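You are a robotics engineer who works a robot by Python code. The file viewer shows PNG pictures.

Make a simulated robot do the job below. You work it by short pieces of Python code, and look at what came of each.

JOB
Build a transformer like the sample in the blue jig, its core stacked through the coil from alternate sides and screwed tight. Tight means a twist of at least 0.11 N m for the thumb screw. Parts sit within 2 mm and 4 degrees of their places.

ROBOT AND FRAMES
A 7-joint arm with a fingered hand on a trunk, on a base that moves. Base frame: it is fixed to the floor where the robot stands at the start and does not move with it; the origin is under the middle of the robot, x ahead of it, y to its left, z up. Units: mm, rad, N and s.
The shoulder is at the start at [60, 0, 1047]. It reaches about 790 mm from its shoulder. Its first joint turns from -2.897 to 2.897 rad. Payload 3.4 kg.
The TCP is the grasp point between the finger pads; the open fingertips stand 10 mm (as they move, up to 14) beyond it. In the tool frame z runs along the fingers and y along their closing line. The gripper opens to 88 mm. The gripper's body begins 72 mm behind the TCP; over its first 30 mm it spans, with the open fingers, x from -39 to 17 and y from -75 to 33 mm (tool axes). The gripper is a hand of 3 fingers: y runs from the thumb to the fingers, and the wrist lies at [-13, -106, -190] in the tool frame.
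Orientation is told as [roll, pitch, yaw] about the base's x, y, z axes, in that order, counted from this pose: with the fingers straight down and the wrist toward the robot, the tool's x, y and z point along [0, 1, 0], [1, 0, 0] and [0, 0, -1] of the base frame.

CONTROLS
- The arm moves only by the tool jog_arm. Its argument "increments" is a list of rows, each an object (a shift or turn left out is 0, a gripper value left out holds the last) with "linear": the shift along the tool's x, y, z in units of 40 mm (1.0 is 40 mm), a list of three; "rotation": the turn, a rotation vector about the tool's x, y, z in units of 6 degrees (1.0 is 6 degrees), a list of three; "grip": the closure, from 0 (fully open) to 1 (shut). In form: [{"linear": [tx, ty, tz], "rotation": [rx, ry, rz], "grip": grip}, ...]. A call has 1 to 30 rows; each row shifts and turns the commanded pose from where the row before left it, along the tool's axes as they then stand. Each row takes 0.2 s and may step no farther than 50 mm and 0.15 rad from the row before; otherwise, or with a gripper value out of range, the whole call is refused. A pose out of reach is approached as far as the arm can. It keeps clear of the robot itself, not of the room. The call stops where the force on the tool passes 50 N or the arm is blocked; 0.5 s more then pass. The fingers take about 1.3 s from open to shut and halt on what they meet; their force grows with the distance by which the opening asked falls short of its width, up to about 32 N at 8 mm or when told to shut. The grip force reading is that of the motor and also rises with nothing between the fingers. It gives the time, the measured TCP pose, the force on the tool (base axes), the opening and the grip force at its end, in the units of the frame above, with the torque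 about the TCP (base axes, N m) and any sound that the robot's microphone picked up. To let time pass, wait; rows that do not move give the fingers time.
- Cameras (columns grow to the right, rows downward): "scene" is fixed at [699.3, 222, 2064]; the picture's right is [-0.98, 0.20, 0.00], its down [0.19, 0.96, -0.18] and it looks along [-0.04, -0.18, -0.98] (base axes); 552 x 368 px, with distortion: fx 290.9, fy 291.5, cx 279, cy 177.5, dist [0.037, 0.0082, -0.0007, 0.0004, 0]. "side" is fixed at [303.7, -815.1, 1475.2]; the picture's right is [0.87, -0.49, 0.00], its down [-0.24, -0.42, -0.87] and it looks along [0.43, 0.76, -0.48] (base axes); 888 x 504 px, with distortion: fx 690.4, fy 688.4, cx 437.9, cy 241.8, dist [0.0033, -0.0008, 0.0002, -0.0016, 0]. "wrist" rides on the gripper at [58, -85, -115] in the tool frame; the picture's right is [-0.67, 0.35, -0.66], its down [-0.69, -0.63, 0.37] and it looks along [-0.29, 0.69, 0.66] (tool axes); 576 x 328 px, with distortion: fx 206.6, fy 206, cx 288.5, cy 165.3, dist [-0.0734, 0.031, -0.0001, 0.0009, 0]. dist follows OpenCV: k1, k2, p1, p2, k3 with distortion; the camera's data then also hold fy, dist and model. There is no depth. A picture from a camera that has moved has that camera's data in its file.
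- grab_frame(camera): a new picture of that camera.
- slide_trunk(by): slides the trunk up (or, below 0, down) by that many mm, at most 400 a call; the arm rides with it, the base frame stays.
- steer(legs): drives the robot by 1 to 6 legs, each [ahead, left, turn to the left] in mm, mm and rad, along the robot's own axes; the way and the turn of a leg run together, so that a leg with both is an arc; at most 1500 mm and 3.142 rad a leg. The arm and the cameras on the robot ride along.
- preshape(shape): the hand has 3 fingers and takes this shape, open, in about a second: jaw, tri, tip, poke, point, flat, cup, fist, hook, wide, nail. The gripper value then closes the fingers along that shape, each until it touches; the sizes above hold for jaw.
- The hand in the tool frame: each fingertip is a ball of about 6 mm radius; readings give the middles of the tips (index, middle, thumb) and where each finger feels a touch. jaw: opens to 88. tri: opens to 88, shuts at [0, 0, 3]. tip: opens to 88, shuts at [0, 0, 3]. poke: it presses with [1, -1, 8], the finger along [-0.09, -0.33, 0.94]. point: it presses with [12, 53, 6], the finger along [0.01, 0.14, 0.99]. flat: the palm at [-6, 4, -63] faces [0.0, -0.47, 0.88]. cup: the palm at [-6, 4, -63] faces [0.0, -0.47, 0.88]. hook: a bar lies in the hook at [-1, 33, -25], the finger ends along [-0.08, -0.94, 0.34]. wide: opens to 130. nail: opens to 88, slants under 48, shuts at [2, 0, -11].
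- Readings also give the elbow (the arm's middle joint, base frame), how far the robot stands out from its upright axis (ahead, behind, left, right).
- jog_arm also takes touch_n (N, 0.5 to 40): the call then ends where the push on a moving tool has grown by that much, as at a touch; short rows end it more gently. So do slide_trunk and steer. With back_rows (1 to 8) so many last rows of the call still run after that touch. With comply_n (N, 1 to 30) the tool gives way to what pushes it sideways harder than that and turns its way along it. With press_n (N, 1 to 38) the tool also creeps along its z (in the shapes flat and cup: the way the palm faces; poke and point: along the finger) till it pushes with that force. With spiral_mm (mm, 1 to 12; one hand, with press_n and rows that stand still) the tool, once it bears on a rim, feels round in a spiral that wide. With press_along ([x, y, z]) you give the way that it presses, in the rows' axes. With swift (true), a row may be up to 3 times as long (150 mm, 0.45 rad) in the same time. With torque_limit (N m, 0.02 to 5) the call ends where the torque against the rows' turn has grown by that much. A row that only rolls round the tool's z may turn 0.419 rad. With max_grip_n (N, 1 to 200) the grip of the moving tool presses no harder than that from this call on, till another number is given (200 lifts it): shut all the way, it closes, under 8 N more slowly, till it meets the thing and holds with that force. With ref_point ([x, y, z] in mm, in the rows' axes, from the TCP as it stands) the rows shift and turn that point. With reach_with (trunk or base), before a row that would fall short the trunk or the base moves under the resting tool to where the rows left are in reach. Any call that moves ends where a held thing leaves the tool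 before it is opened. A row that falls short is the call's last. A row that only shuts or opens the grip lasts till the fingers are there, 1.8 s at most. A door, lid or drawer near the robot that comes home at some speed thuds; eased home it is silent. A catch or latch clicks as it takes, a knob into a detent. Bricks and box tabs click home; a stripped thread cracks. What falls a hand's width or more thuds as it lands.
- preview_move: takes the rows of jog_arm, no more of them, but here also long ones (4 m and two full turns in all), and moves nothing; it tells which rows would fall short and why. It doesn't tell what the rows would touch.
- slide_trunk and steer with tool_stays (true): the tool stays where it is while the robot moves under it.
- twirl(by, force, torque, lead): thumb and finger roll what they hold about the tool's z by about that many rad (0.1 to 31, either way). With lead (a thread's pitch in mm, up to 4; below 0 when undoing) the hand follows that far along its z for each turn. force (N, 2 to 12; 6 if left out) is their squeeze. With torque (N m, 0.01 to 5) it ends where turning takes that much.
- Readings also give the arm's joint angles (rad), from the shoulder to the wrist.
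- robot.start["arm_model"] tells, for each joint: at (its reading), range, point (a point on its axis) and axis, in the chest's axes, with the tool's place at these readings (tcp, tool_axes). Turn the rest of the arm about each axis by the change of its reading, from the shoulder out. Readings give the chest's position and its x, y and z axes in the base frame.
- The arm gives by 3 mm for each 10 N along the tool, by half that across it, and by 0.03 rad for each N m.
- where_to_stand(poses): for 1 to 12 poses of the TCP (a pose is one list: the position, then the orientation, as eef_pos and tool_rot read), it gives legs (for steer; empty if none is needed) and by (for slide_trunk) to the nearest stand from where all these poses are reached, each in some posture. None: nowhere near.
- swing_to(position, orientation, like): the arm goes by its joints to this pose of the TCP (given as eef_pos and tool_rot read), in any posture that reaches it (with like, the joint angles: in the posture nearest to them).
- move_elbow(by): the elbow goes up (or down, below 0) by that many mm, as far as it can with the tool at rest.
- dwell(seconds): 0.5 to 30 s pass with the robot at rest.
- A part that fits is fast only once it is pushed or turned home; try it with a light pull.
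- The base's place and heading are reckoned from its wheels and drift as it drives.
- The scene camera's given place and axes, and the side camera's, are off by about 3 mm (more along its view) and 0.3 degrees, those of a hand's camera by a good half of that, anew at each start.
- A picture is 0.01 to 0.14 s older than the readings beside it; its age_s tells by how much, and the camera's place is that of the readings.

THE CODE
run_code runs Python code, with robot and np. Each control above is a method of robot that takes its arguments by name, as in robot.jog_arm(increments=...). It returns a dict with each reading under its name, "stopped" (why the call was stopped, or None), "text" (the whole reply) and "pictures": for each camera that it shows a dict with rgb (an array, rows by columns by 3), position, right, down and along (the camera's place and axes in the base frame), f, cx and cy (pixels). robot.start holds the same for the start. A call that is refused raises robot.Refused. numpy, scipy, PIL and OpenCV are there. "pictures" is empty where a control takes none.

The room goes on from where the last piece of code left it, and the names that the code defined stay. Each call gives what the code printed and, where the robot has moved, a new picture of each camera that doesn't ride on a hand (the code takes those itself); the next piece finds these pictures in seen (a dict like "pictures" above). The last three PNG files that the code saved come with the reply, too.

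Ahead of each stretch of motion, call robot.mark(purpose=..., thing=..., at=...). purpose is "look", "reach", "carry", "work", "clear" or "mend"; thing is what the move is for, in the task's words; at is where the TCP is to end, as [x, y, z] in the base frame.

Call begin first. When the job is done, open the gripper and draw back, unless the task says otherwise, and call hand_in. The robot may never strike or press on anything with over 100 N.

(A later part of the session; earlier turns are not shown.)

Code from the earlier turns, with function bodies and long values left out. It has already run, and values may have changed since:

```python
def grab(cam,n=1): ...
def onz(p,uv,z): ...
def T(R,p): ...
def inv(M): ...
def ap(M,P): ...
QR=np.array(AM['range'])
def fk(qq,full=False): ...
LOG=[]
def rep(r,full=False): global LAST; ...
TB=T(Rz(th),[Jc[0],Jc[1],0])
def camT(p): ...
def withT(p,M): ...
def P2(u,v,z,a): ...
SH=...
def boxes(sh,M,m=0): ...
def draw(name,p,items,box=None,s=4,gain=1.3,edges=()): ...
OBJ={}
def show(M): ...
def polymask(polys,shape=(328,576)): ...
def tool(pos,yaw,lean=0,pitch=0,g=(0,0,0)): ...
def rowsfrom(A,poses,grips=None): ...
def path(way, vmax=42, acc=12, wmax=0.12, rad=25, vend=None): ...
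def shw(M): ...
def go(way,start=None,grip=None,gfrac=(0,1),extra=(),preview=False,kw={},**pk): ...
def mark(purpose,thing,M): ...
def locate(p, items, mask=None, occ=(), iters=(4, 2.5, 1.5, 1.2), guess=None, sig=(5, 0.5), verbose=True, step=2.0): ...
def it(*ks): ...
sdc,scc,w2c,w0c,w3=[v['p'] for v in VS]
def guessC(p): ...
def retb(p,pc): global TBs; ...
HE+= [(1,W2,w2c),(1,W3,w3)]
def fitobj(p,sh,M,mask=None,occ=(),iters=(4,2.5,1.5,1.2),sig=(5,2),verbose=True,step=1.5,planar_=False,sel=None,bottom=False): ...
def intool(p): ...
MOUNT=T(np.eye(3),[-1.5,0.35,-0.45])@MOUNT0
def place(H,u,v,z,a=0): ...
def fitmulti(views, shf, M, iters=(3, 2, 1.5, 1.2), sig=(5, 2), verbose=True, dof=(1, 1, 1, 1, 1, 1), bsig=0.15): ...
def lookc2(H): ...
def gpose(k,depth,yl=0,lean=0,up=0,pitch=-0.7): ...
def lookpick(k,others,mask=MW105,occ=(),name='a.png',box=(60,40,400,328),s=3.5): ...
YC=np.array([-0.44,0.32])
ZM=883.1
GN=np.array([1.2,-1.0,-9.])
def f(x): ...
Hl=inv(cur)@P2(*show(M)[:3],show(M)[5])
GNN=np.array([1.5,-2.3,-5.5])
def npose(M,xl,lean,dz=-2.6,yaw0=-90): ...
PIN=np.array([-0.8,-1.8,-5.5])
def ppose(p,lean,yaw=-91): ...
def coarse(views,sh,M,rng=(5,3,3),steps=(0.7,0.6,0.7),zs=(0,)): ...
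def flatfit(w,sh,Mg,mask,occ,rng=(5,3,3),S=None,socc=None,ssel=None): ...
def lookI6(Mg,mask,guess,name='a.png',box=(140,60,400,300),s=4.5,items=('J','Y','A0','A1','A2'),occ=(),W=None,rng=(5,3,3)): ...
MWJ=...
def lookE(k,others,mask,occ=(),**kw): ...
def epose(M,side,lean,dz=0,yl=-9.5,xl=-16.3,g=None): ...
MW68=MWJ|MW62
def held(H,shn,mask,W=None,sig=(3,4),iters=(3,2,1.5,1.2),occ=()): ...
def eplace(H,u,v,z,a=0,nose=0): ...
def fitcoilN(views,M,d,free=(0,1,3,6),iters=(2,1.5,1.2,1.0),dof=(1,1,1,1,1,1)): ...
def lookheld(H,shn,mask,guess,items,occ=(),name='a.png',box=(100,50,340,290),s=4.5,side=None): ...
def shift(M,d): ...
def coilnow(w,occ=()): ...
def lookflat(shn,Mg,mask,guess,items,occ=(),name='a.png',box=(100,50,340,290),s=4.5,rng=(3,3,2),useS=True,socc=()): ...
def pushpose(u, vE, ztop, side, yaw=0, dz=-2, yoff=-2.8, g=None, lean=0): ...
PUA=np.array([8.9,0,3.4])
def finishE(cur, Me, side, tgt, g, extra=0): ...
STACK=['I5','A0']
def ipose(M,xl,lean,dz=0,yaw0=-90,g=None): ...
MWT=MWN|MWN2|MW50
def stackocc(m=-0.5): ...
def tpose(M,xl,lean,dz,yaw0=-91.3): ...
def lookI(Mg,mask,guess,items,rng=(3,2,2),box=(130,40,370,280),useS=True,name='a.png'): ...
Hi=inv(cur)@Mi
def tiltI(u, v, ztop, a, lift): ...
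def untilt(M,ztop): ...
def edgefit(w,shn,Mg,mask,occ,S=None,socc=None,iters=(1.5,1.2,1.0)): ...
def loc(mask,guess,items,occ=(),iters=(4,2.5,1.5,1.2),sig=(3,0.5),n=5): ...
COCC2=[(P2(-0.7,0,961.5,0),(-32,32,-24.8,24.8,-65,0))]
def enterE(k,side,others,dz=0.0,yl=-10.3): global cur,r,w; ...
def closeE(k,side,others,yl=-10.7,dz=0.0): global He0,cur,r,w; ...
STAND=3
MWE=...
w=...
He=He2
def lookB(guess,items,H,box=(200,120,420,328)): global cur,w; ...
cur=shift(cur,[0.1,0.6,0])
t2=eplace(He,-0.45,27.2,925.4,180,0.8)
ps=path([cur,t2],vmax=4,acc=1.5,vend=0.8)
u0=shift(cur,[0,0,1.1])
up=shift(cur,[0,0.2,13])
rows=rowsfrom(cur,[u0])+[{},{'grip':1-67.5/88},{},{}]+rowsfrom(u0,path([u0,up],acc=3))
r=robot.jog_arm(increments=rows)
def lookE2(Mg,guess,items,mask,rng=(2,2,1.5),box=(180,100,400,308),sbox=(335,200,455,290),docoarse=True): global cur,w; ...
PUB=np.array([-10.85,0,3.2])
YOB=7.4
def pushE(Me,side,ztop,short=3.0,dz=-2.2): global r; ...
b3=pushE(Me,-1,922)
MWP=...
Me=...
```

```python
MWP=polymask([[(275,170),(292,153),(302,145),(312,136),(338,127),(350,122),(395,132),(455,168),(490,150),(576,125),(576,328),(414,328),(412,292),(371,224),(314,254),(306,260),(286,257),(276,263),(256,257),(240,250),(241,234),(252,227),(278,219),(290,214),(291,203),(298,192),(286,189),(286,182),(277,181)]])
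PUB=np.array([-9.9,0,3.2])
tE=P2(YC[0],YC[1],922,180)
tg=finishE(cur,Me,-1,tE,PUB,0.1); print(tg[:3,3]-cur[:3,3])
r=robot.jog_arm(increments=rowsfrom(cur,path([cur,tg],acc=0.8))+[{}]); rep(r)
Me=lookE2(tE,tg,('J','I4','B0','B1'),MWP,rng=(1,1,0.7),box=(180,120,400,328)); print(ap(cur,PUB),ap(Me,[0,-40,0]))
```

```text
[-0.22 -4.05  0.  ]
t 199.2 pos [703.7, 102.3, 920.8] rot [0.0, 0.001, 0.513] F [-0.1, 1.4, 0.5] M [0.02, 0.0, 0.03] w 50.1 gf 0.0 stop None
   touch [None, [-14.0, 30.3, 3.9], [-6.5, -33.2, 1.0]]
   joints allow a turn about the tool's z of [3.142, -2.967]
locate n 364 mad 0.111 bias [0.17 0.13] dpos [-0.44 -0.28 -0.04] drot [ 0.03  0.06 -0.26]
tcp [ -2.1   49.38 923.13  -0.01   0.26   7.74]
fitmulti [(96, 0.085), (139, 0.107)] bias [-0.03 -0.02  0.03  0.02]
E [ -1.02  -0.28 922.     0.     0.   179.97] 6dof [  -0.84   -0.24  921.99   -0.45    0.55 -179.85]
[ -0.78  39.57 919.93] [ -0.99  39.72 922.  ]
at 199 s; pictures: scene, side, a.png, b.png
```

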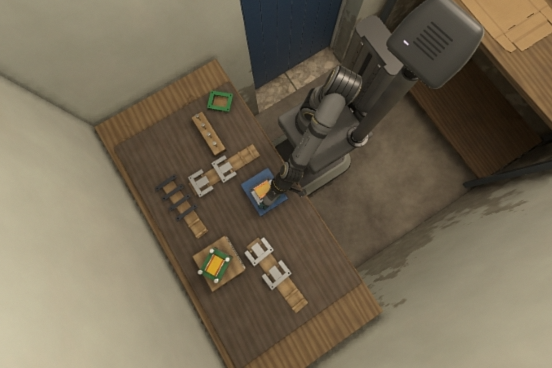

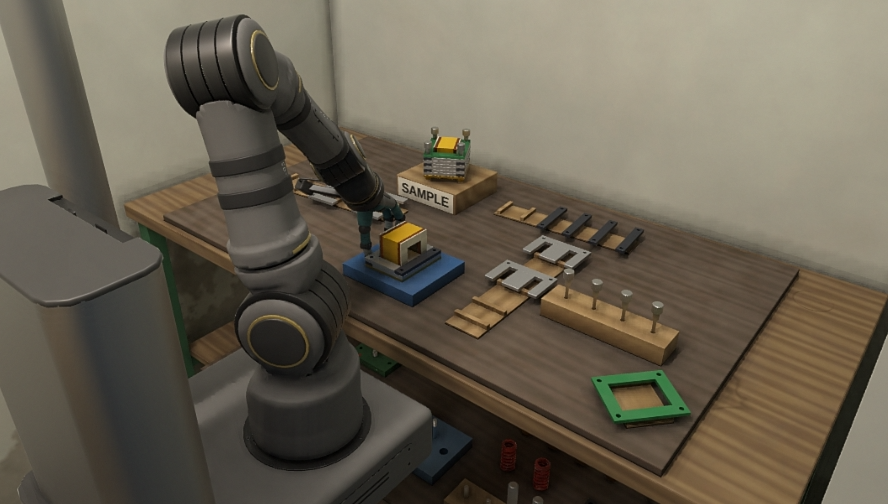

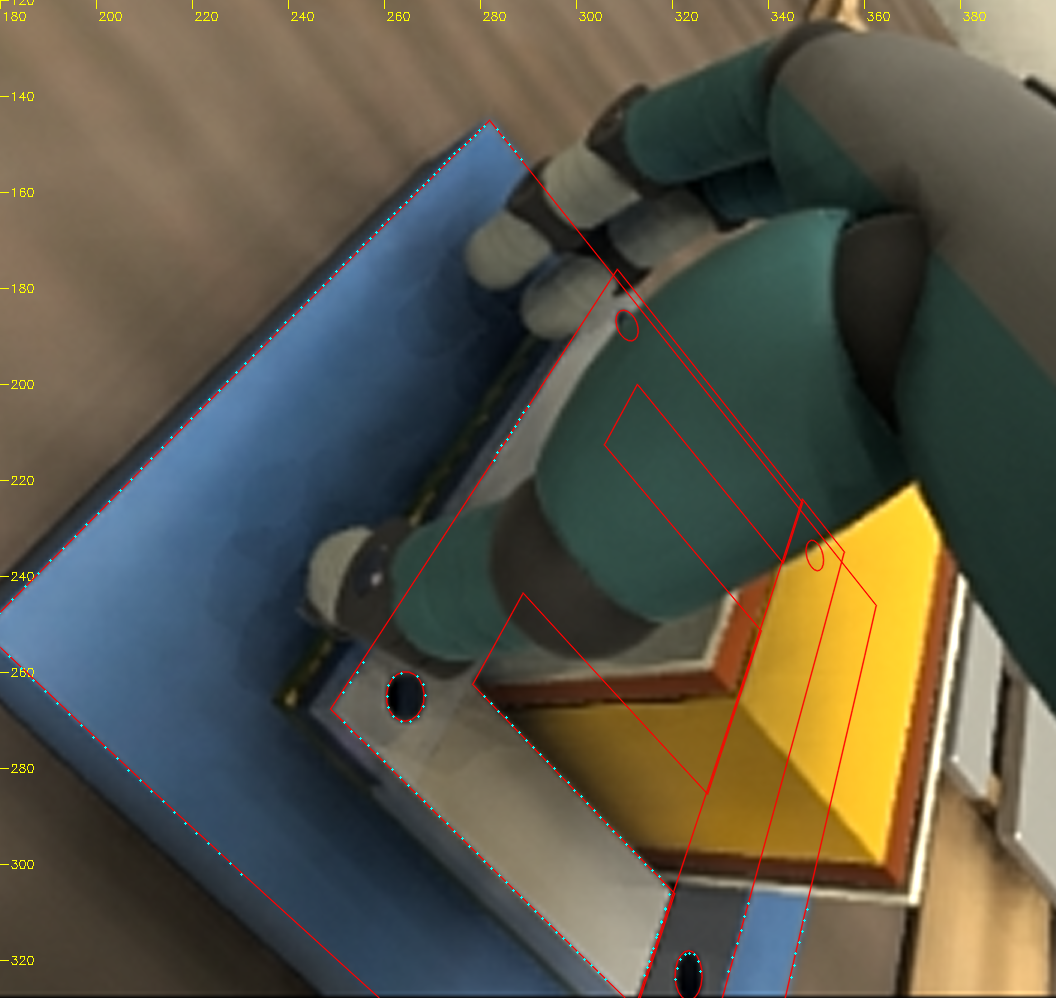

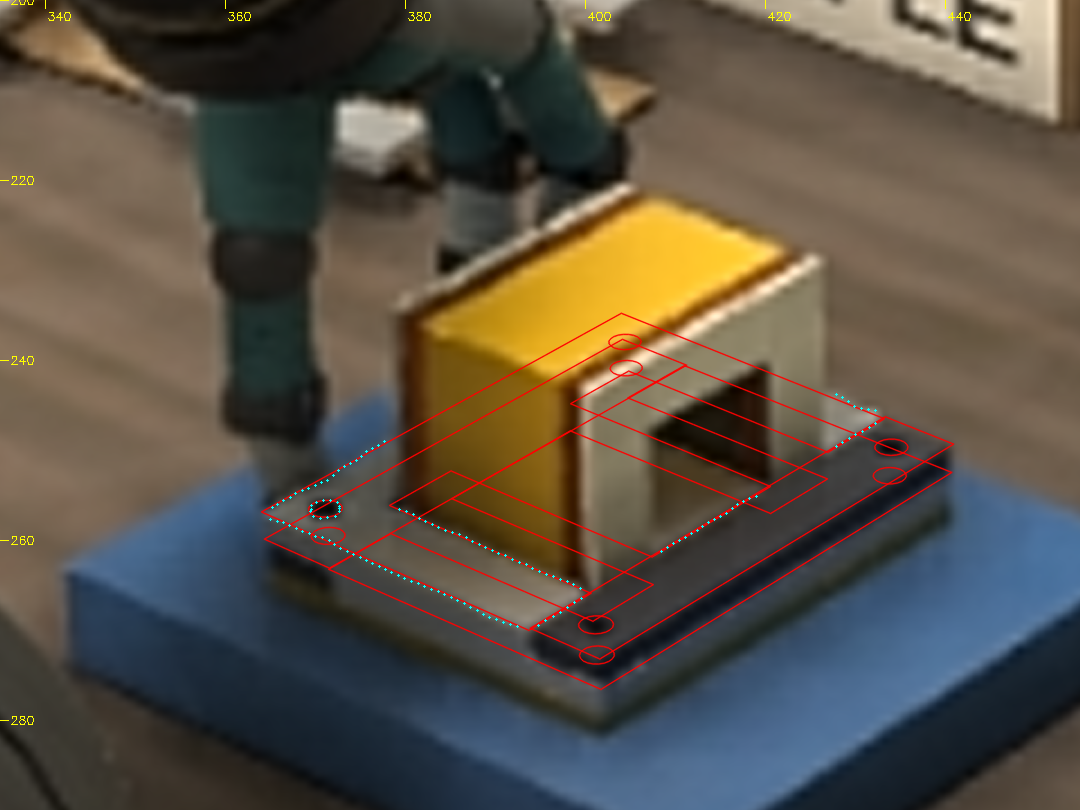

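```python
OBJ['B2']=('E',P2(-0.9,-0.15,922,180)); STACK.append('B2')
SHD=np.array([-332.1,-145.4,1049])
def wd(t): return np.linalg.norm(ap(t,[-13,-106,-190])-SHD)
GT=np.array([0,-0.5,2.8])
for ln in (26,28,30,32): print(ln,wd(ipose(OBJ['I3'][1],0,ln)),wd(ipose(OBJ['I3'][1],0,ln,22)))
qq=np.array(r['joint angles']); qq[3]=QR[3,0]; Tt,Pp=fk(qq,True); print('max',np.linalg.norm(ap(Tt,[-13,-106,-190])-Pp[1]), Pp[1], np.linalg.norm(Pp[5]-Pp[1]))
LI=29
hov=ipose(OBJ['I3'][1],0,LI,24)
c1=shift(cur,[0,10,10]); c2=tool([30,55,990],2,1); c3=tool([190,-55,975],-60,20)
go([c1,c2,c3,hov],start=cur,preview=True,vmax=46,wmax=0.14,acc=11,rad=20)
print(robot.preview_move(increments=rowsfrom(cur,[c1,c2,c3,hov,ipose(OBJ['I3'][1],0,LI)]))['text'])
```

```text
26 552.5762526051485 553.6692905890113
28 546.8067925408182 547.7724150550054
30 541.1781735960082 542.0053037772635
32 535.701799080674 536.3792803315878
max 571.7906185430877 [60.32 -0.1  -0.9 ] 572.0310305538122
17 every row is in reach
fingertips at the last pose, as now bent (base frame): [[1060.0, 53.0, 924.0], [1049.0, 47.0, 917.0], [1030.0, 107.0, 922.0]]
every row is in reach
fingertips at the last pose, as now bent (base frame): [[1060.0, 52.0, 899.0], [1049.0, 47.0, 893.0], [1030.0, 107.0, 898.0]]
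at 199 s; pictures: scene, side
```

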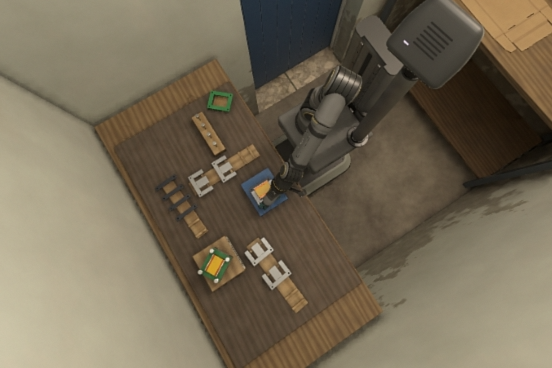

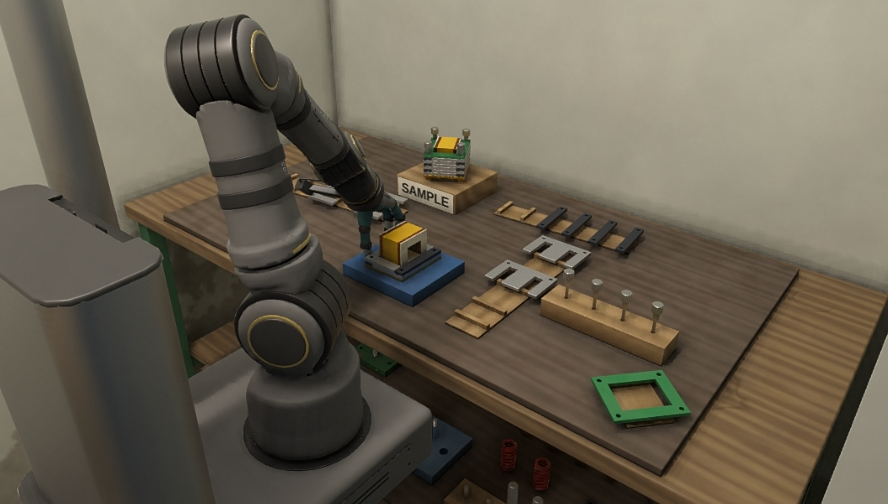

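```python
LI=25
hov=ipose(OBJ['I3'][1],0,LI,24); c3=tool([190,-55,975],-60,18)
mark('reach','I plate',ipose(OBJ['I3'][1],0,LI))
r=go([c1,c2,c3,hov],start=cur,vmax=46,wmax=0.14,acc=11,rad=20,vend=8)
r=robot.preshape(shape='tip'); rep(r)
w,cur=lookE('I3',('I2','I1','I0'),MWJ,box=(160,60,400,328),s=4)
```

```text
t 204.0 pos [1041.9, 78.1, 922.9] rot [0.436, 0.003, -1.116] F [-0.7, 0.5, 0.3] M [0.0, 0.0, -0.04] w 50.3 gf 0.1 stop None
   joints allow a turn about the tool's z of [0.0, -2.967]
  now [303.89 -97.14 924.85  24.96   0.31 -85.51] err [0.95 0.62 0.42] q [-0.61  1.29 -1.07  0.73  0.33  1.09  1.83] tips [[5.0, 30.8, 3.5], [-8.6, 30.4, 2.2], [0.8, -31.8, 3.0]]
t 204.9 pos [1042.0, 77.9, 922.8] rot [0.436, 0.003, -1.116] F [-0.5, 0.2, -0.3] M [-0.02, 0.03, 0.02] w 84.8 gf 0.3 stop None
locate n 241 mad 0.085 bias [-0.03  0.16] dpos [-0.85 -0.74 -0.25] drot [-0.05  0.15  0.01]
fit n 69 mad 0.051 bias [-0.08 -0.02] sd [   0.12    0.07 1000.    570.    570.      0.18]
I3 moved [-0.02 -0.04  0.    0.    0.    0.13] tcp [302.66 -98.24 924.48  24.79   0.26 -85.53]
at 205 s; pictures: scene, side, a.png
```

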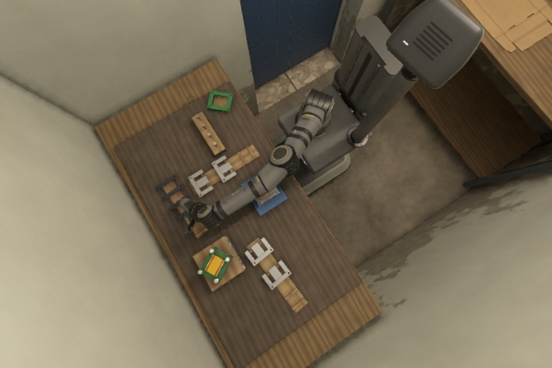

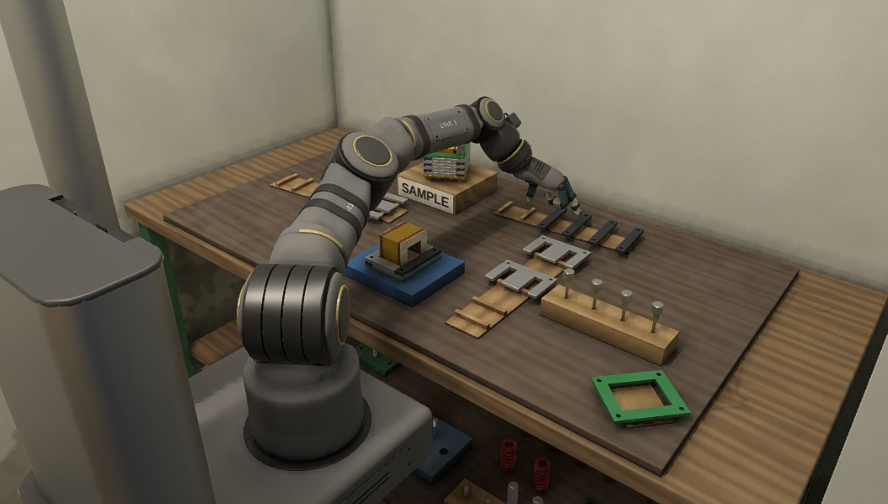

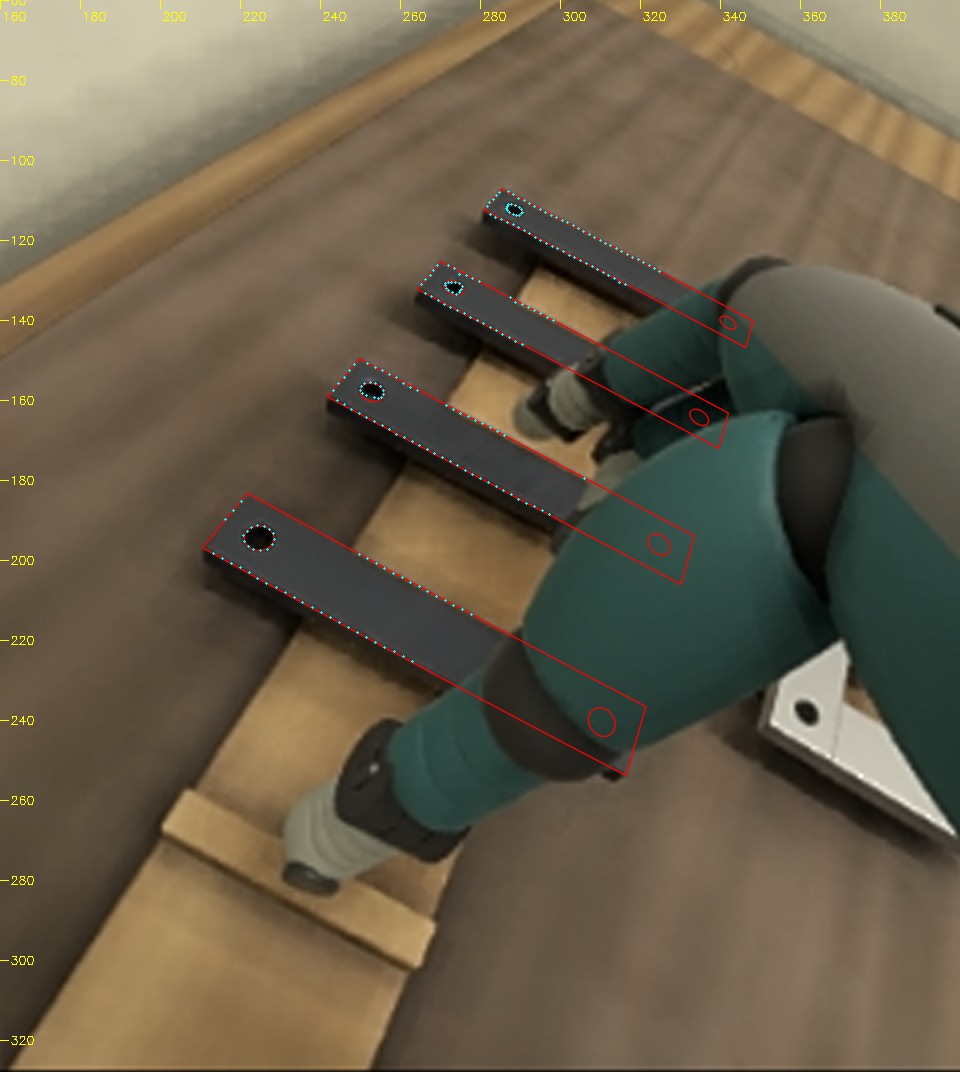

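```python
def pickI(k,others,lean):
    global cur,w,r,Hi
    gp=ipose(OBJ[k][1],0,lean,-0.3)
    ps=path([cur,gp],vmax=5,acc=1.0,vend=2)
    r=robot.jog_arm(increments=rowsfrom(cur,ps,[1-25/88]*len(ps))+[{}]); rep(r)
    w,cur=lookE(k,others,MWT,name=None)
    gp=ipose(OBJ[k][1],0,lean,-0.3); d=gp[:3,3]-cur[:3,3]; print('corr',d)
    if np.abs(d).max()>3: print('CHECK'); return False
    r=robot.jog_arm(increments=rowsfrom(cur,[gp],[1-19/88])+[{},{'grip':1},{},{}],max_grip_n=8); rep(r)
    W=grab('wrist',5)
    if others:
        w,Es=locate(W,it(*others),MWT,guess=gp@MOUNT,sig=(0.6,0.3),iters=(2,1.2)); cur=retb(W,w)
    else: cur=gp; w=withT(W,gp@MOUNT); Es=[]
    M,E=flatfit(w,SH['I'],OBJ[k][1],MWT,(),(2,2,2)); Di=inv(M)@cur
    print('centre',ap(Di,GT),[None if t is None else ap(Di,t) for t in r['touch']])
    draw('a.png',w,[(SH['I'],M)]+it(*others),(200,110,350,270),6.5,edges=Es+E)
    Hi=inv(cur)@M; c=ap(Di,GT)
    return abs(c[0])<1.5 and -4.5<c[2]<-1.8
ok=pickI('I3',('I2','I1','I0'),LI); print(ok)
```

```text
t 208.3 pos [1042.2, 78.4, 900.2] rot [0.441, -0.003, -1.126] F [-0.1, -0.6, 0.3] M [0.02, -0.01, 0.01] w 23.1 gf 0.1 stop None
   joints allow a turn about the tool's z of [0.175, -2.967]
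locate n 246 mad 0.093 bias [-0.02  0.2 ] dpos [ 0.16 -1.4  -1.19] drot [ 0.09  0.19 -0.04]
fit n 63 mad 0.06 bias [-0.06  0.02] sd [   0.1     0.1  1000.    570.    570.      0.22]
I3 moved [-0.01  0.06  0.    0.    0.   -0.12] tcp [302.97 -97.07 901.18  25.13   0.03 -86.02]
corr [-0.06 -0.67 -1.05]
t 210.2 pos [1042.4, 77.4, 898.7] rot [0.441, -0.003, -1.12] F [-0.1, 0.6, -0.6] M [-0.02, 0.04, 0.0] w 11.1 gf 7.8 stop None
   mean force [-0.08, -0.3, 0.15]
   touch [[-0.4, 7.7, 3.9], None, [-0.2, -10.1, 2.7]]
   joints allow a turn about the tool's z of [0.175, -2.967]
locate n 193 mad 0.089 bias [0.01 0.22] dpos [-0.5  -0.08  0.17] drot [ 0.04 -0.17  0.27]
fitmulti [(72, 0.072)] bias [-0.11  0.04]
flat [303.93 -95.62 900.49   0.     0.     5.56] | 6dof [303.96 -96.01 899.93   0.77  -0.62   6.01]
centre [ 0.27 -1.53 -2.77] [array([ 0.21, -9.73, -3.94]), None, array([ 0.23,  8.07, -2.76])]
True
at 210 s; pictures: scene, side, a.png
```

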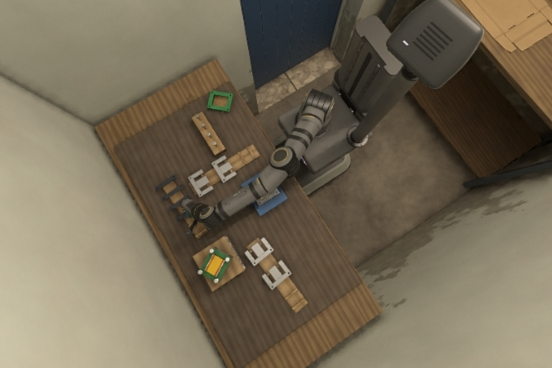

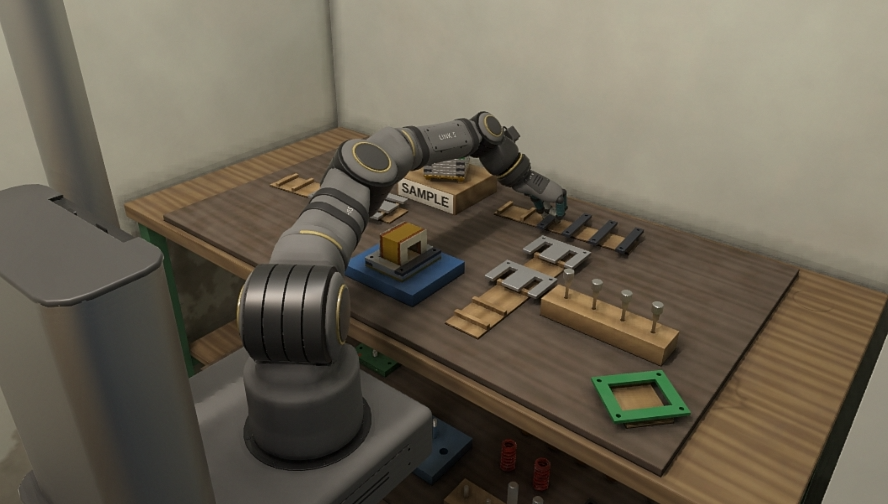

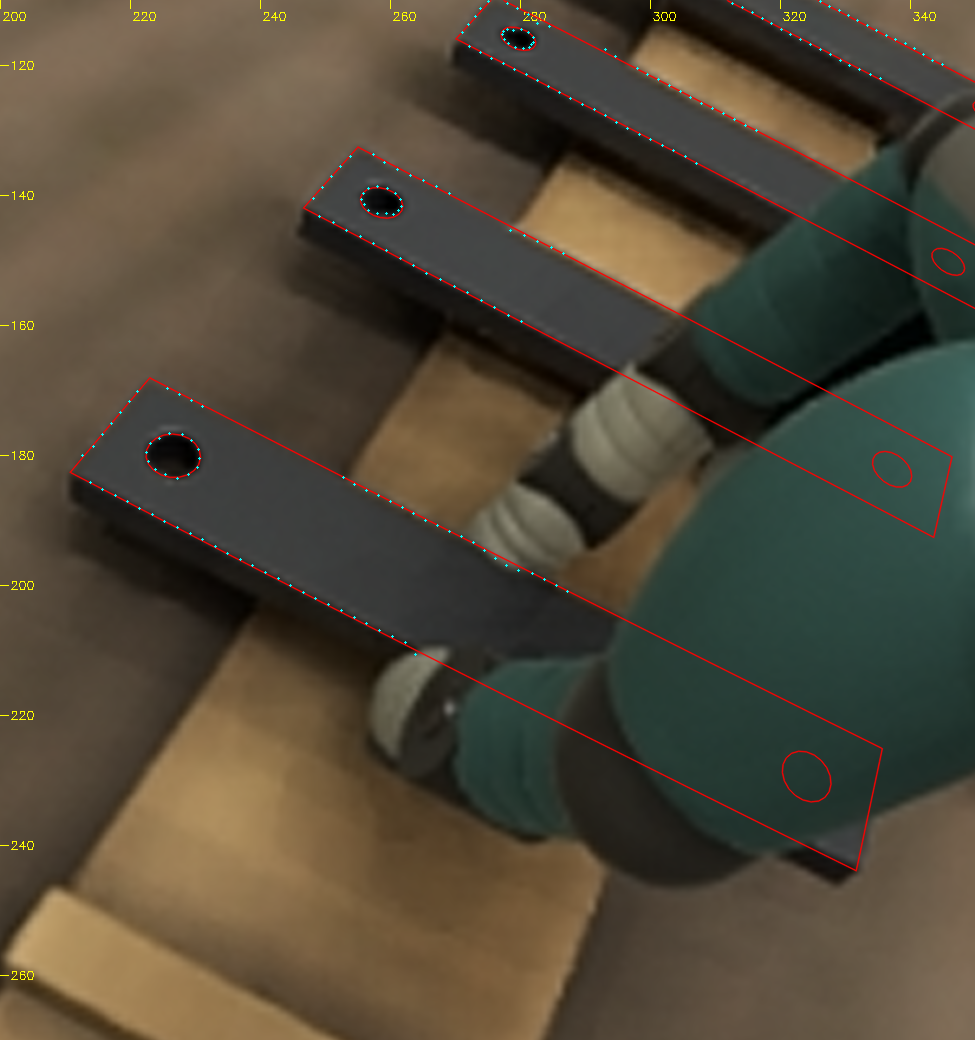

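```python
GT=np.array([0,-1.0,2.8])
up=shift(cur,[-5,0,24]); w1=place(Hi,170,-30,940,3); w2=place(Hi,70,84,942,0); w3=place(Hi,-54,84,940,0); w4=place(Hi,-43,37.5,936.5,0)
mark('carry','I plate',place(Hi,-40,33,932,0))
print(len(path([cur,up,w1,w2,w3,w4],vmax=36,acc=8,rad=22,vend=5)))
r=go([up,w1,w2,w3,w4],start=cur,vmax=36,acc=8,rad=22,vend=5)
def lookIh(guess,items):
    global cur,w
    W=grab('wrist',5)
    H2,E=fitobj(intool(W),SH['I'],Hi,MWT,sig=(0.8,3),iters=(3,1.5,1.2),verbose=False)
    w,Es=locate(W,it(*items),MWT,occ=COCC2+stackocc()+boxes(SH['I'],guess@H2,2),guess=guess@MOUNT,sig=(3,0.5),iters=(6,4,2.5,1.5,1.2)); cur=retb(W,w); HE.append((STAND,W,w))
    print('tcp',shw(cur),'I',show(cur@H2),'slip',show(inv(Hi)@H2))
    draw('a.png',w,[(SH['I'],cur@H2)]+it(*items),(130,40,370,280),4.5,edges=Es+[E]); return H2
Hi2=lookIh(w4,('J','B2','I4','A1','A2'))
Mb,E=edgefit(w,'E',OBJ['B2'][1],MWT,COCC2+boxes(SH['I'],cur@Hi2,1.5))
```

```text
20
t 213.1 pos [861.0, 107.6, 940.4] rot [0.447, -0.003, -1.175] F [0.0, -0.4, -1.0] M [0.0, -0.01, -0.01] w 0.1 gf 0.5 stop stopped in row 10: the held thing left the tool; the commanded pose is now the measured one
   joints allow a turn about the tool's z of [1.571, -6.283]
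   stopped in row 10 the held thing left the tool; the commanded pose is now the measured one
  now [146.85  -3.6  942.43  25.49   0.03 -88.73] err [190.78 -39.09   6.16] q [-1.21  0.81 -0.92  1.54 -0.19  1.    2.29] tips [[1.6, 2.8, 3.9], [-6.4, -3.2, -40.3], [0.9, -8.2, 2.9]]
locate n 318 mad 0.32 bias [0.14 0.34] dpos [-8.02 28.03 11.06] drot [-0.47 -0.24 -1.41]
tcp [-53.52  62.59 948.    25.43  -0.43 -92.52] I [-52.55  63.39 948.71  -0.01   0.16   0.27] slip [ 0.02 -1.2   0.48  0.46  0.4   1.68]
fitmulti [(7, 0.363)] bias [-0.01  0.  ]
fit [ -0.67   0.06 922.     0.     0.   179.84]
at 213 s; pictures: scene, side, a.png
```

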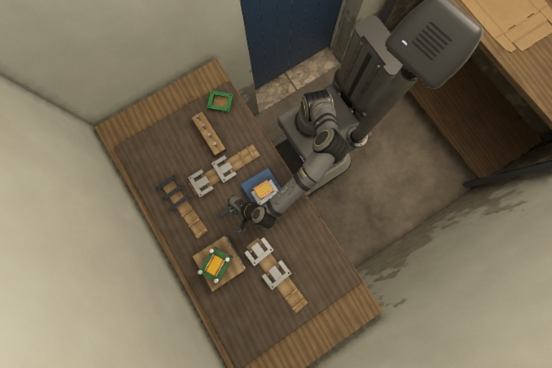

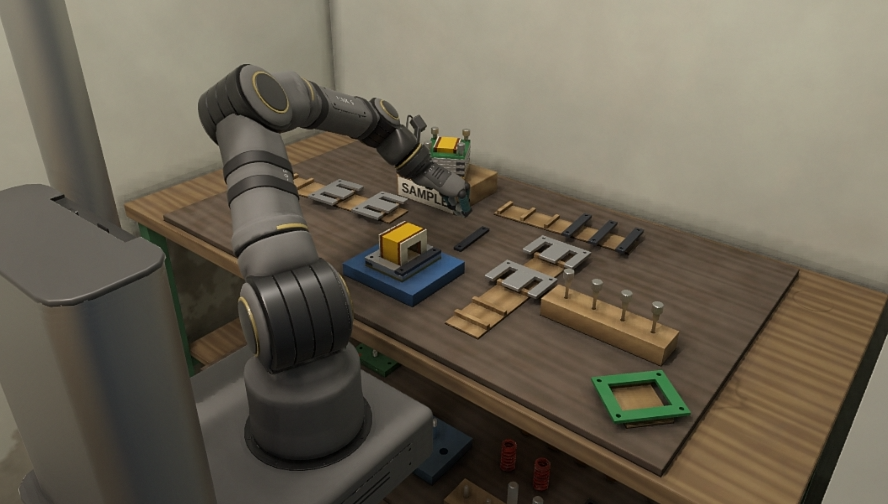

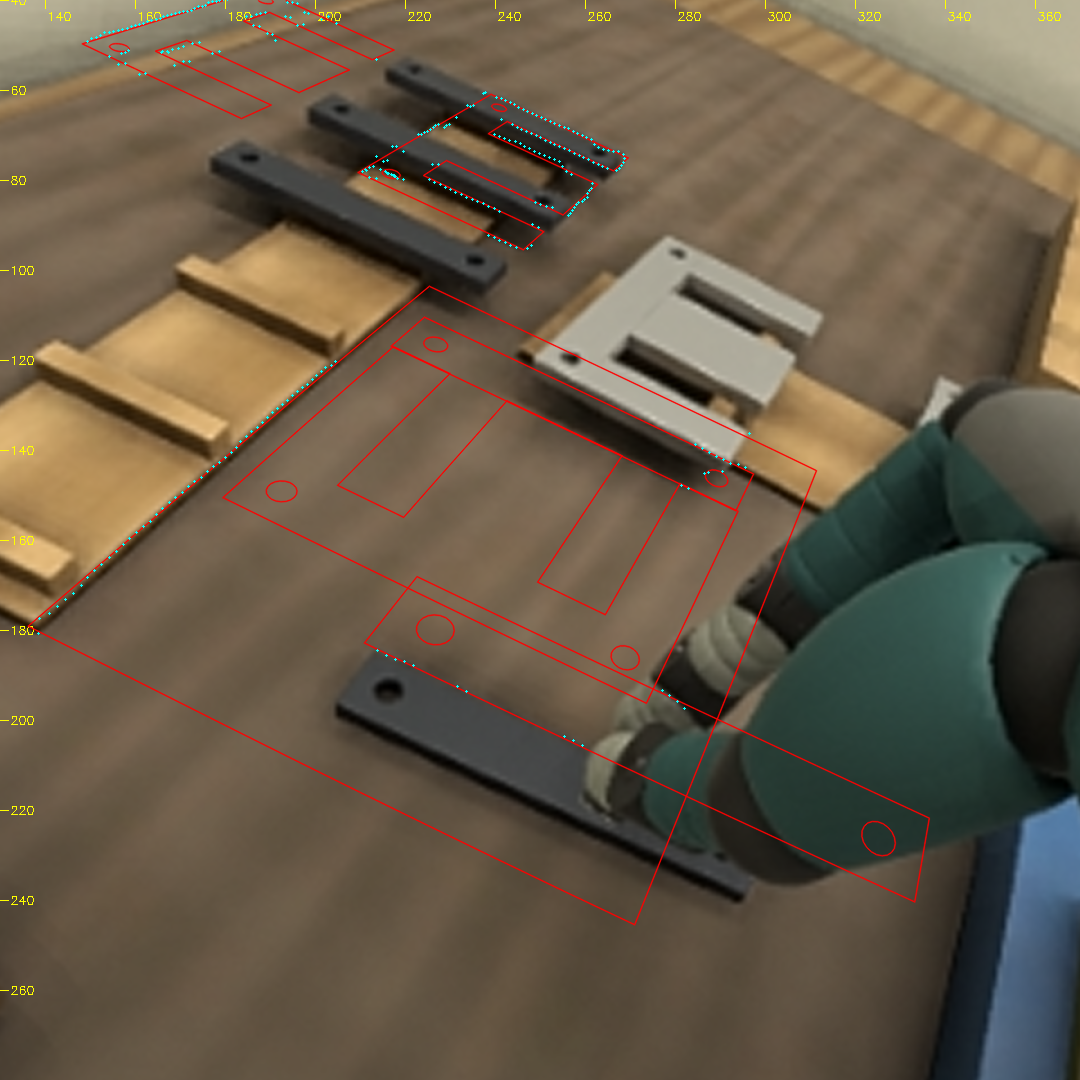

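```python
HE.pop(); retb(HE[-1][1],HE[-1][2])
print(GNN,GN,ZM,show(Hl),PIN)
for i,l in enumerate(LOG):
    try:
        if 70<l['time_s']<103: print(i,round(l['time_s'],1),l['shape'] if 'shape' in l else '',ap(inv(TB),np.array(l['eef_pos'])).round(1),np.degrees(l['tool_rot']).round(1),l['ft_force'],l['gripper_width'],l['finger_force'],l.get('touch'),l['fingertips'][0],l['fingertips'][2])
    except Exception as e: print(type(l),e); break
W=grab('wrist',5)
w,Es=locate(W,it('I2','I1','I0','A2'),MWT,guess=guessC(W),iters=(6,4,2.5,1.5,1.2)); cur=retb(W,w); print(shw(cur)); HE.append((STAND,W,w))
h1=onz(w,np.array([[216.2,193.3]]),ZM+6); e1=onz(w,np.array([[204.5,196.5],[296,237.5]]),ZM+6); print(h1,e1)
```

```text
[ 1.5 -2.3 -5.5] [ 1.2 -1.  -9. ] 883.1 [   0.95   -2.96   -7.76 -179.29  -15.83   -1.73] [-0.8 -1.8 -5.5]
34 72.2 nail [218.   13.9 880.5] [ 15.1  -0.5 -49. ] [0.8, -0.2, -0.1] 30.4 0.1 None [1.0, 20.9, -11.2] [0.6, -20.5, -11.5]
35 73.8 nail [218.2  16.2 877.5] [ 15.2  -0.3 -49. ] [-0.4, 0.0, 4.3] 14.8 0.0 [[0.7, 7.4, -7.2], None, [-0.6, -13.4, -6.9]] [2.5, 10.5, -10.3] [1.8, -16.4, -11.6]
36 75.0 nail [218.   14.  884.6] [ 15.1  -0.4 -49. ] [-0.7, -0.9, -1.0] 11.3 3.5 [[-0.9, 5.9, -6.6], None, [-1.3, -9.6, -5.0]] [2.1, 10.1, -10.3] [1.9, -14.5, -11.2]
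37 77.0 nail [219.1  14.8 878.3] [ 15.1  -0.4 -49. ] [1.3, -0.4, 0.2] 23.7 0.0 [[-2.1, 15.7, -3.8], None, None] [1.5, 18.0, -10.0] [0.4, -18.5, -11.6]
38 79.7 nail [218.   14.9 876.6] [ 15.2  -0.4 -49. ] [-0.7, 0.3, 3.3] 11.4 5.6 [[0.2, 5.4, -7.6], None, [1.0, -10.0, -8.6]] [3.5, 10.0, -10.3] [2.3, -14.5, -11.9]
39 82.1 nail [140.1  31.6 886.9] [ 16.1  -0.6 -61.3] [0.6, 1.0, -0.3] 10.3 5.7 [[-1.1, 5.7, -6.0], None, [-1.1, -10.3, -6.2]] [3.5, 10.0, -10.3] [2.3, -14.5, -11.9]
40 86.1 nail [-39.2  39.2 910.6] [ 15.9  -0.5 -68.9] [0.9, 0.0, -0.4] 10.3 5.9 [[-1.3, 5.4, -5.5], None, [-1.6, -10.1, -5.5]] [3.5, 10.0, -10.3] [2.3, -14.5, -11.9]
41 88.8 nail [-36.7  35.  906.9] [ 16.   -0.4 -70.1] [0.1, -0.3, 0.3] 26.3 0.0 None [1.1, 19.1, -10.4] [2.0, -19.9, -11.9]
42 92.1 nail [-82.1  35.5 906.8] [  3.1  -0.3 -69.5] [0.2, -0.4, -0.1] 10.7 4.1 [[-0.5, 6.6, -6.1], None, [-1.2, -10.2, -5.0]] [2.2, 9.0, -10.2] [2.0, -15.0, -11.8]
43 94.6 nail [-58.1  34.1 908.8] [  8.   -0.1 -69.1] [-0.8, 0.2, -0.8] 10.3 4.6 [[-0.8, 6.0, -4.6], None, [-2.6, -10.1, -4.5]] [2.2, 9.0, -10.2] [1.0, -13.8, -10.4]
44 96.9 nail [-39.5  34.2 909.1] [ 13.   -0.6 -66.7] [-0.7, -0.4, 2.1] 10.5 3.6 [[-1.1, 6.4, -5.0], None, [-0.7, -9.3, -5.1]] [2.2, 9.0, -10.2] [1.9, -13.8, -11.7]
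45 100.0 nail [-49.6  35.3 908. ] [ 12.9  -0.6 -66.7] [0.6, 0.6, 0.6] 11.9 4.0 [[-1.3, 5.8, -6.4], None, [-0.8, -8.9, -5.7]] [2.9, 9.5, -10.1] [1.9, -13.8, -11.7]
46 101.5 nail [-39.3  37.3 909.3] [ 12.9  -0.6 -66.7] [-0.6, 0.1, -0.6] 11.6 4.2 [[-0.9, 6.2, -6.8], None, [-1.8, -9.7, -6.6]] [2.9, 9.5, -10.1] [1.9, -13.8, -11.7]
locate n 613 mad 0.108 bias [0.04 0.1 ] dpos [-0.46  0.68  1.32] drot [ 0.12 -0.02 -0.15]
[145.21  -3.23 941.45  25.5    0.15 -88.92]
[[202.19 -13.95 889.1 ]] [[208.99  -5.05 889.1 ]
 [114.06 -13.76 889.1 ]]
at 213 s; pictures: none, as the robot has not moved
```

```python
S=withT(grab('side',6),camT(sdc))
Mi,E=flatfit(w,SH['I'],P2(162.3,-17.5,ZM+6,5.2),MWT,(),(3,3,3),S=S,socc=())
draw('a.png',w,[(SH['I'],Mi)],(190,160,320,260),8,edges=E[:1]); draw('b.png',S,[(SH['I'],Mi)],(440,215,510,265),12,edges=E[1:])
OBJ['I3']=('I',Mi)
```

```text
fitmulti [(66, 0.277), (158, 0.186)] bias [ 0.44  0.01 -0.11  0.03]
flat [162.06 -17.67 889.1    0.     0.     4.98] | 6dof [162.49 -17.33 888.32  -0.08   0.02   4.44]
at 213 s; pictures: a.png, b.png
```

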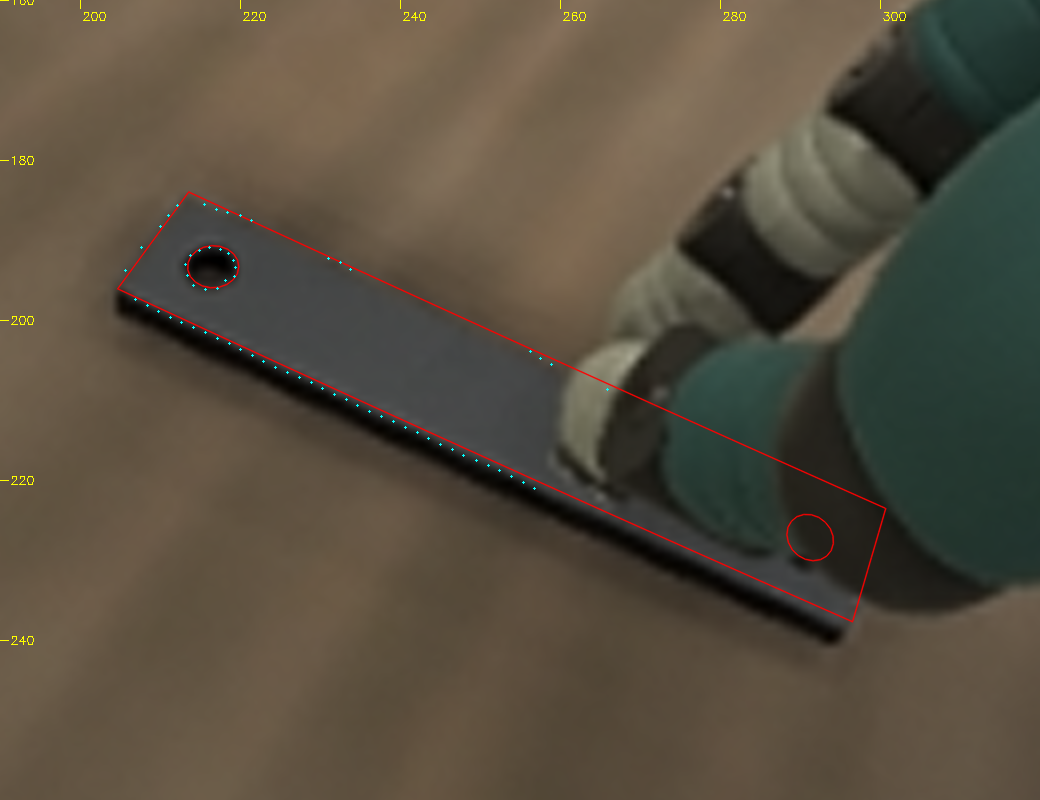

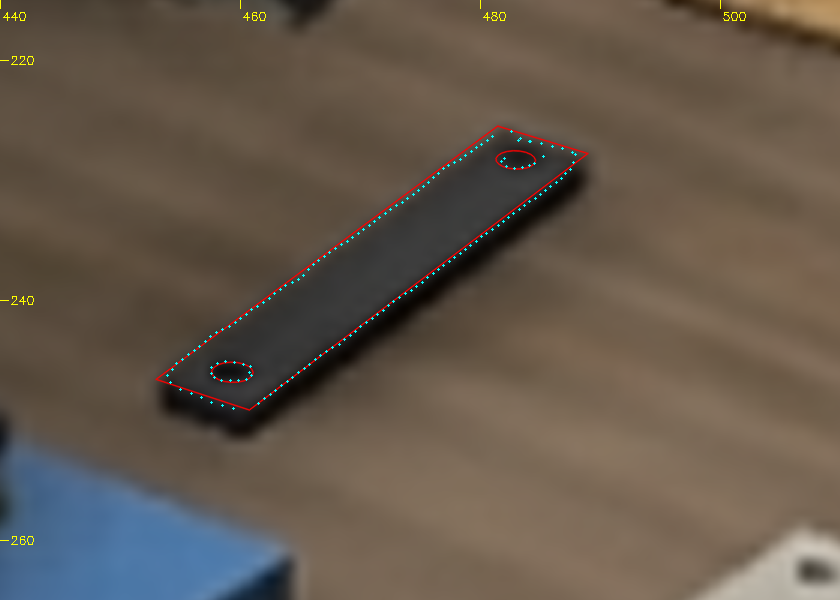

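```python
Mi=P2(162.5,-17.3,888.5,4.5); OBJ['I3']=('I',Mi)
GN2=np.array([-0.3,-2.3,-5.0])
def nailpose(M,xl,lean,dz,yaw0=-88.4): return tool(ap(M,[xl,0,dz]),show(M)[5]+yaw0,lean,0,GN2)
fin=nailpose(Mi,0,15,-4.0); hov=fin@T(np.eye(3),[0,0,-4.5]); print(shw(fin),shw(hov))
mark('mend','I plate',fin)
r=robot.preshape(shape='nail'); rep(r)
m=shift(hov,[0,0,16])
r=go([m,hov],start=cur,vmax=14,acc=4,rad=8,vend=2.5,grip=1-27/88,extra=[{}])
W=grab('wrist',5)
w,Es=locate(W,it('I2','I1','I0','A2','I3'),MWT,guess=hov@MOUNT,sig=(2,0.3),iters=(3,2,1.2)); cur=retb(W,w); print(shw(cur)); HE.append((STAND,W,w))
S=withT(grab('side',6),camT(sdc))
Mi,E=edgefit(w,'I',Mi,MWT,(),S=S); OBJ['I3']=('I',Mi)
print(ap(inv(Mi)@cur@T(np.eye(3),[0,0,4.5]),GN2))
draw('a.png',w,[(SH['I'],Mi)],(190,120,350,270),6.5,edges=E[:1])
```

```text
[164.32 -19.42 879.75  15.     0.   -83.9 ] [163.16 -19.54 884.09  15.     0.   -83.9 ]
t 214.0 pos [861.5, 107.1, 940.6] rot [0.449, -0.003, -1.175] F [-0.4, 0.1, -0.2] M [0.02, -0.01, 0.01] w 78.4 gf 0.0 stop None
t 216.5 pos [884.1, 98.4, 881.1] rot [0.268, -0.008, -1.088] F [0.1, 1.0, 0.1] M [-0.01, -0.01, 0.0] w 26.9 gf 0.0 stop None
   joints allow a turn about the tool's z of [1.396, -6.283]
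  now [161.42 -20.3  882.59  15.35  -0.22 -84.02] err [-1.74 -0.76 -1.51] q [-1.    0.93 -0.78  1.42 -0.12  0.98  2.08] tips [[0.9, 20.2, -10.3], [-6.5, -4.4, -39.7], [0.9, -19.8, -11.1]]
locate n 651 mad 0.124 bias [0.08 0.05] dpos [-0.43 -0.05 -0.07] drot [-0.1  -0.23 -0.06]
[163.15 -19.81 884.12  15.22  -0.13 -83.96]
fitmulti [(47, 0.062), (84, 0.094)] bias [-0.01  0.01  0.09  0.05]
fit [162.42 -17.13 888.5    0.     0.     4.48]
[ 0.04 -0.44 -3.98]
at 216 s; pictures: scene, side, a.png
```

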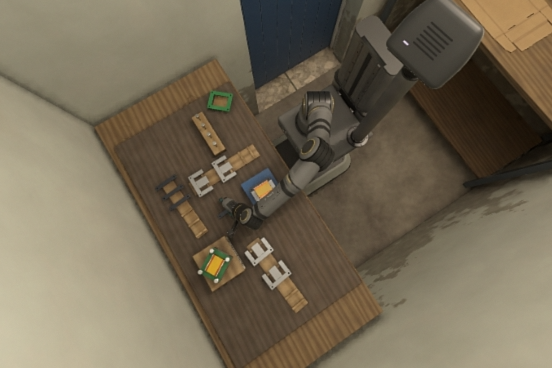

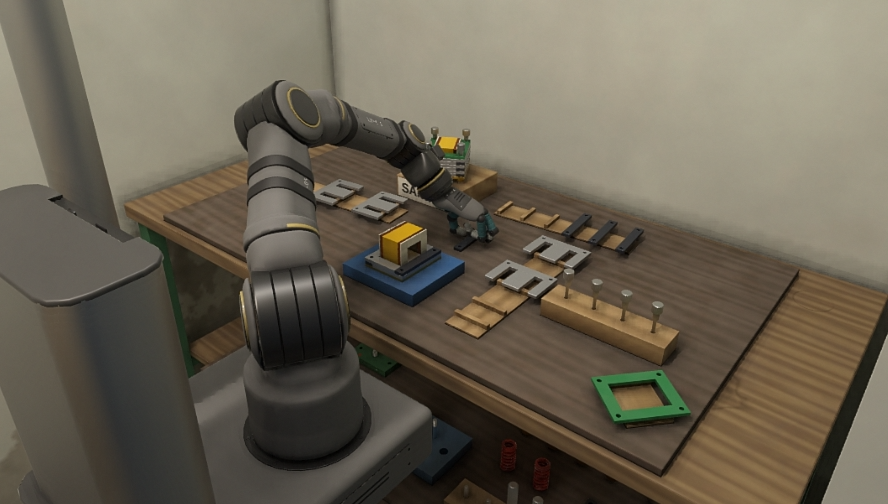

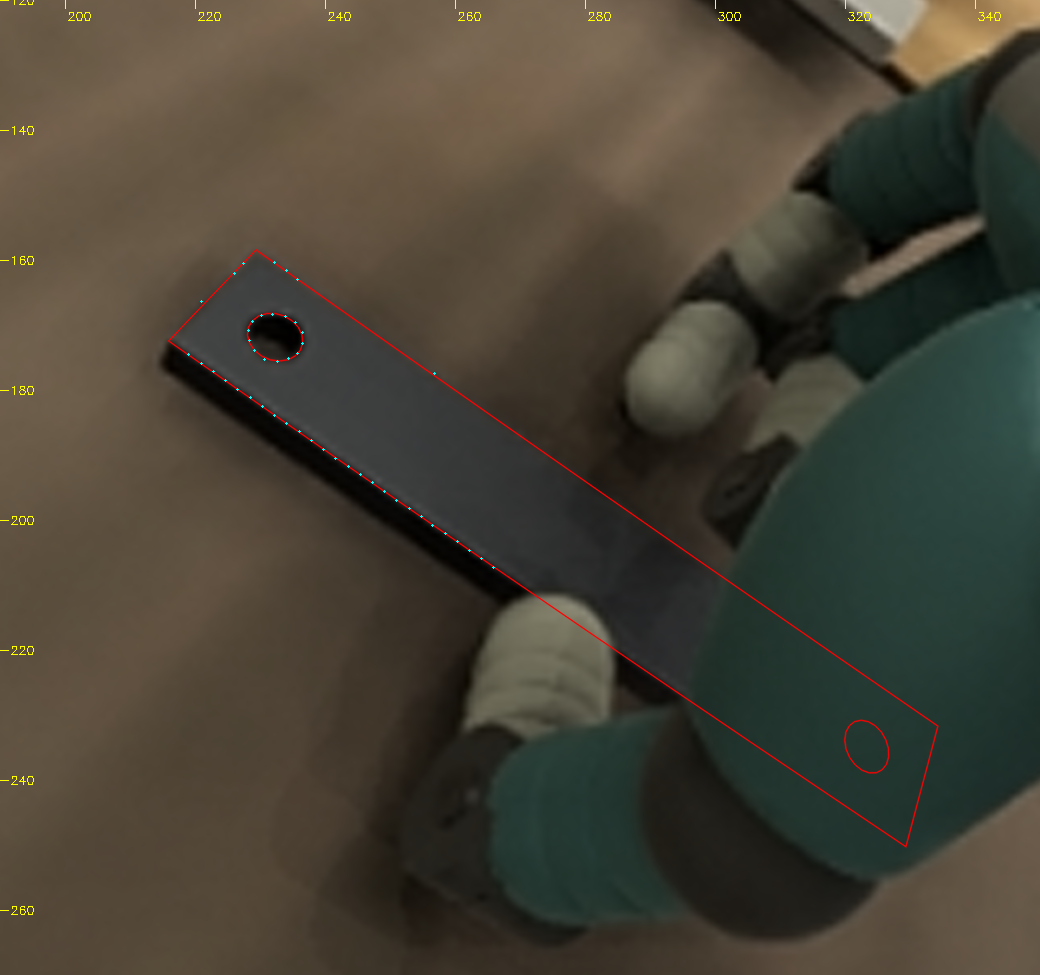

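```python
r=robot.jog_arm(increments=[{},{},{},{'grip':1},{},{},{},{},{}],press_n=3,max_grip_n=6); rep(r)
W=grab('wrist',5)
w,Es=locate(W,it('I2','I1','I0','A2'),MWT,guess=fin@MOUNT,sig=(2,0.3),iters=(3,2,1.2)); cur=retb(W,w); print(shw(cur))
Mi,E=flatfit(w,SH['I'],Mi,MWT,(),(2,2,2)); Di=inv(Mi)@cur; print(ap(Di,GN2),[None if t is None else ap(Di,t) for t in r['touch']]); Hi=inv(cur)@Mi
draw('a.png',w,[(SH['I'],Mi)],(190,120,350,270),6.5,edges=E[:1])
```

```text
t 219.6 pos [885.3, 98.6, 880.5] rot [0.271, -0.004, -1.087] F [-1.6, 1.8, 3.8] M [0.01, -0.06, -0.02] w 10.4 gf 6.2 stop None
   mean force [-0.37, 0.35, 1.89]
   touch [[0.8, 4.9, -6.3], None, [-1.1, -11.9, -6.4]]
   joints allow a turn about the tool's z of [1.396, -6.283]
locate n 608 mad 0.11 bias [0.13 0.03] dpos [-0.88  1.48  3.38] drot [-0.03 -0.24 -0.01]
[163.94 -17.99 883.11  15.23  -0.05 -83.91]
fitmulti [(55, 0.061)] bias [-0.01 -0.08]
flat [163.15 -16.13 888.5    0.     0.     4.66] | 6dof [163.18 -16.34 888.18  -0.42  -0.36   4.88]
[-1.02  0.34 -0.65] [array([-0.12, -6.84,  0.9 ]), None, array([-2.4 ,  9.91,  0.48])]
at 220 s; pictures: scene, side, a.png
```

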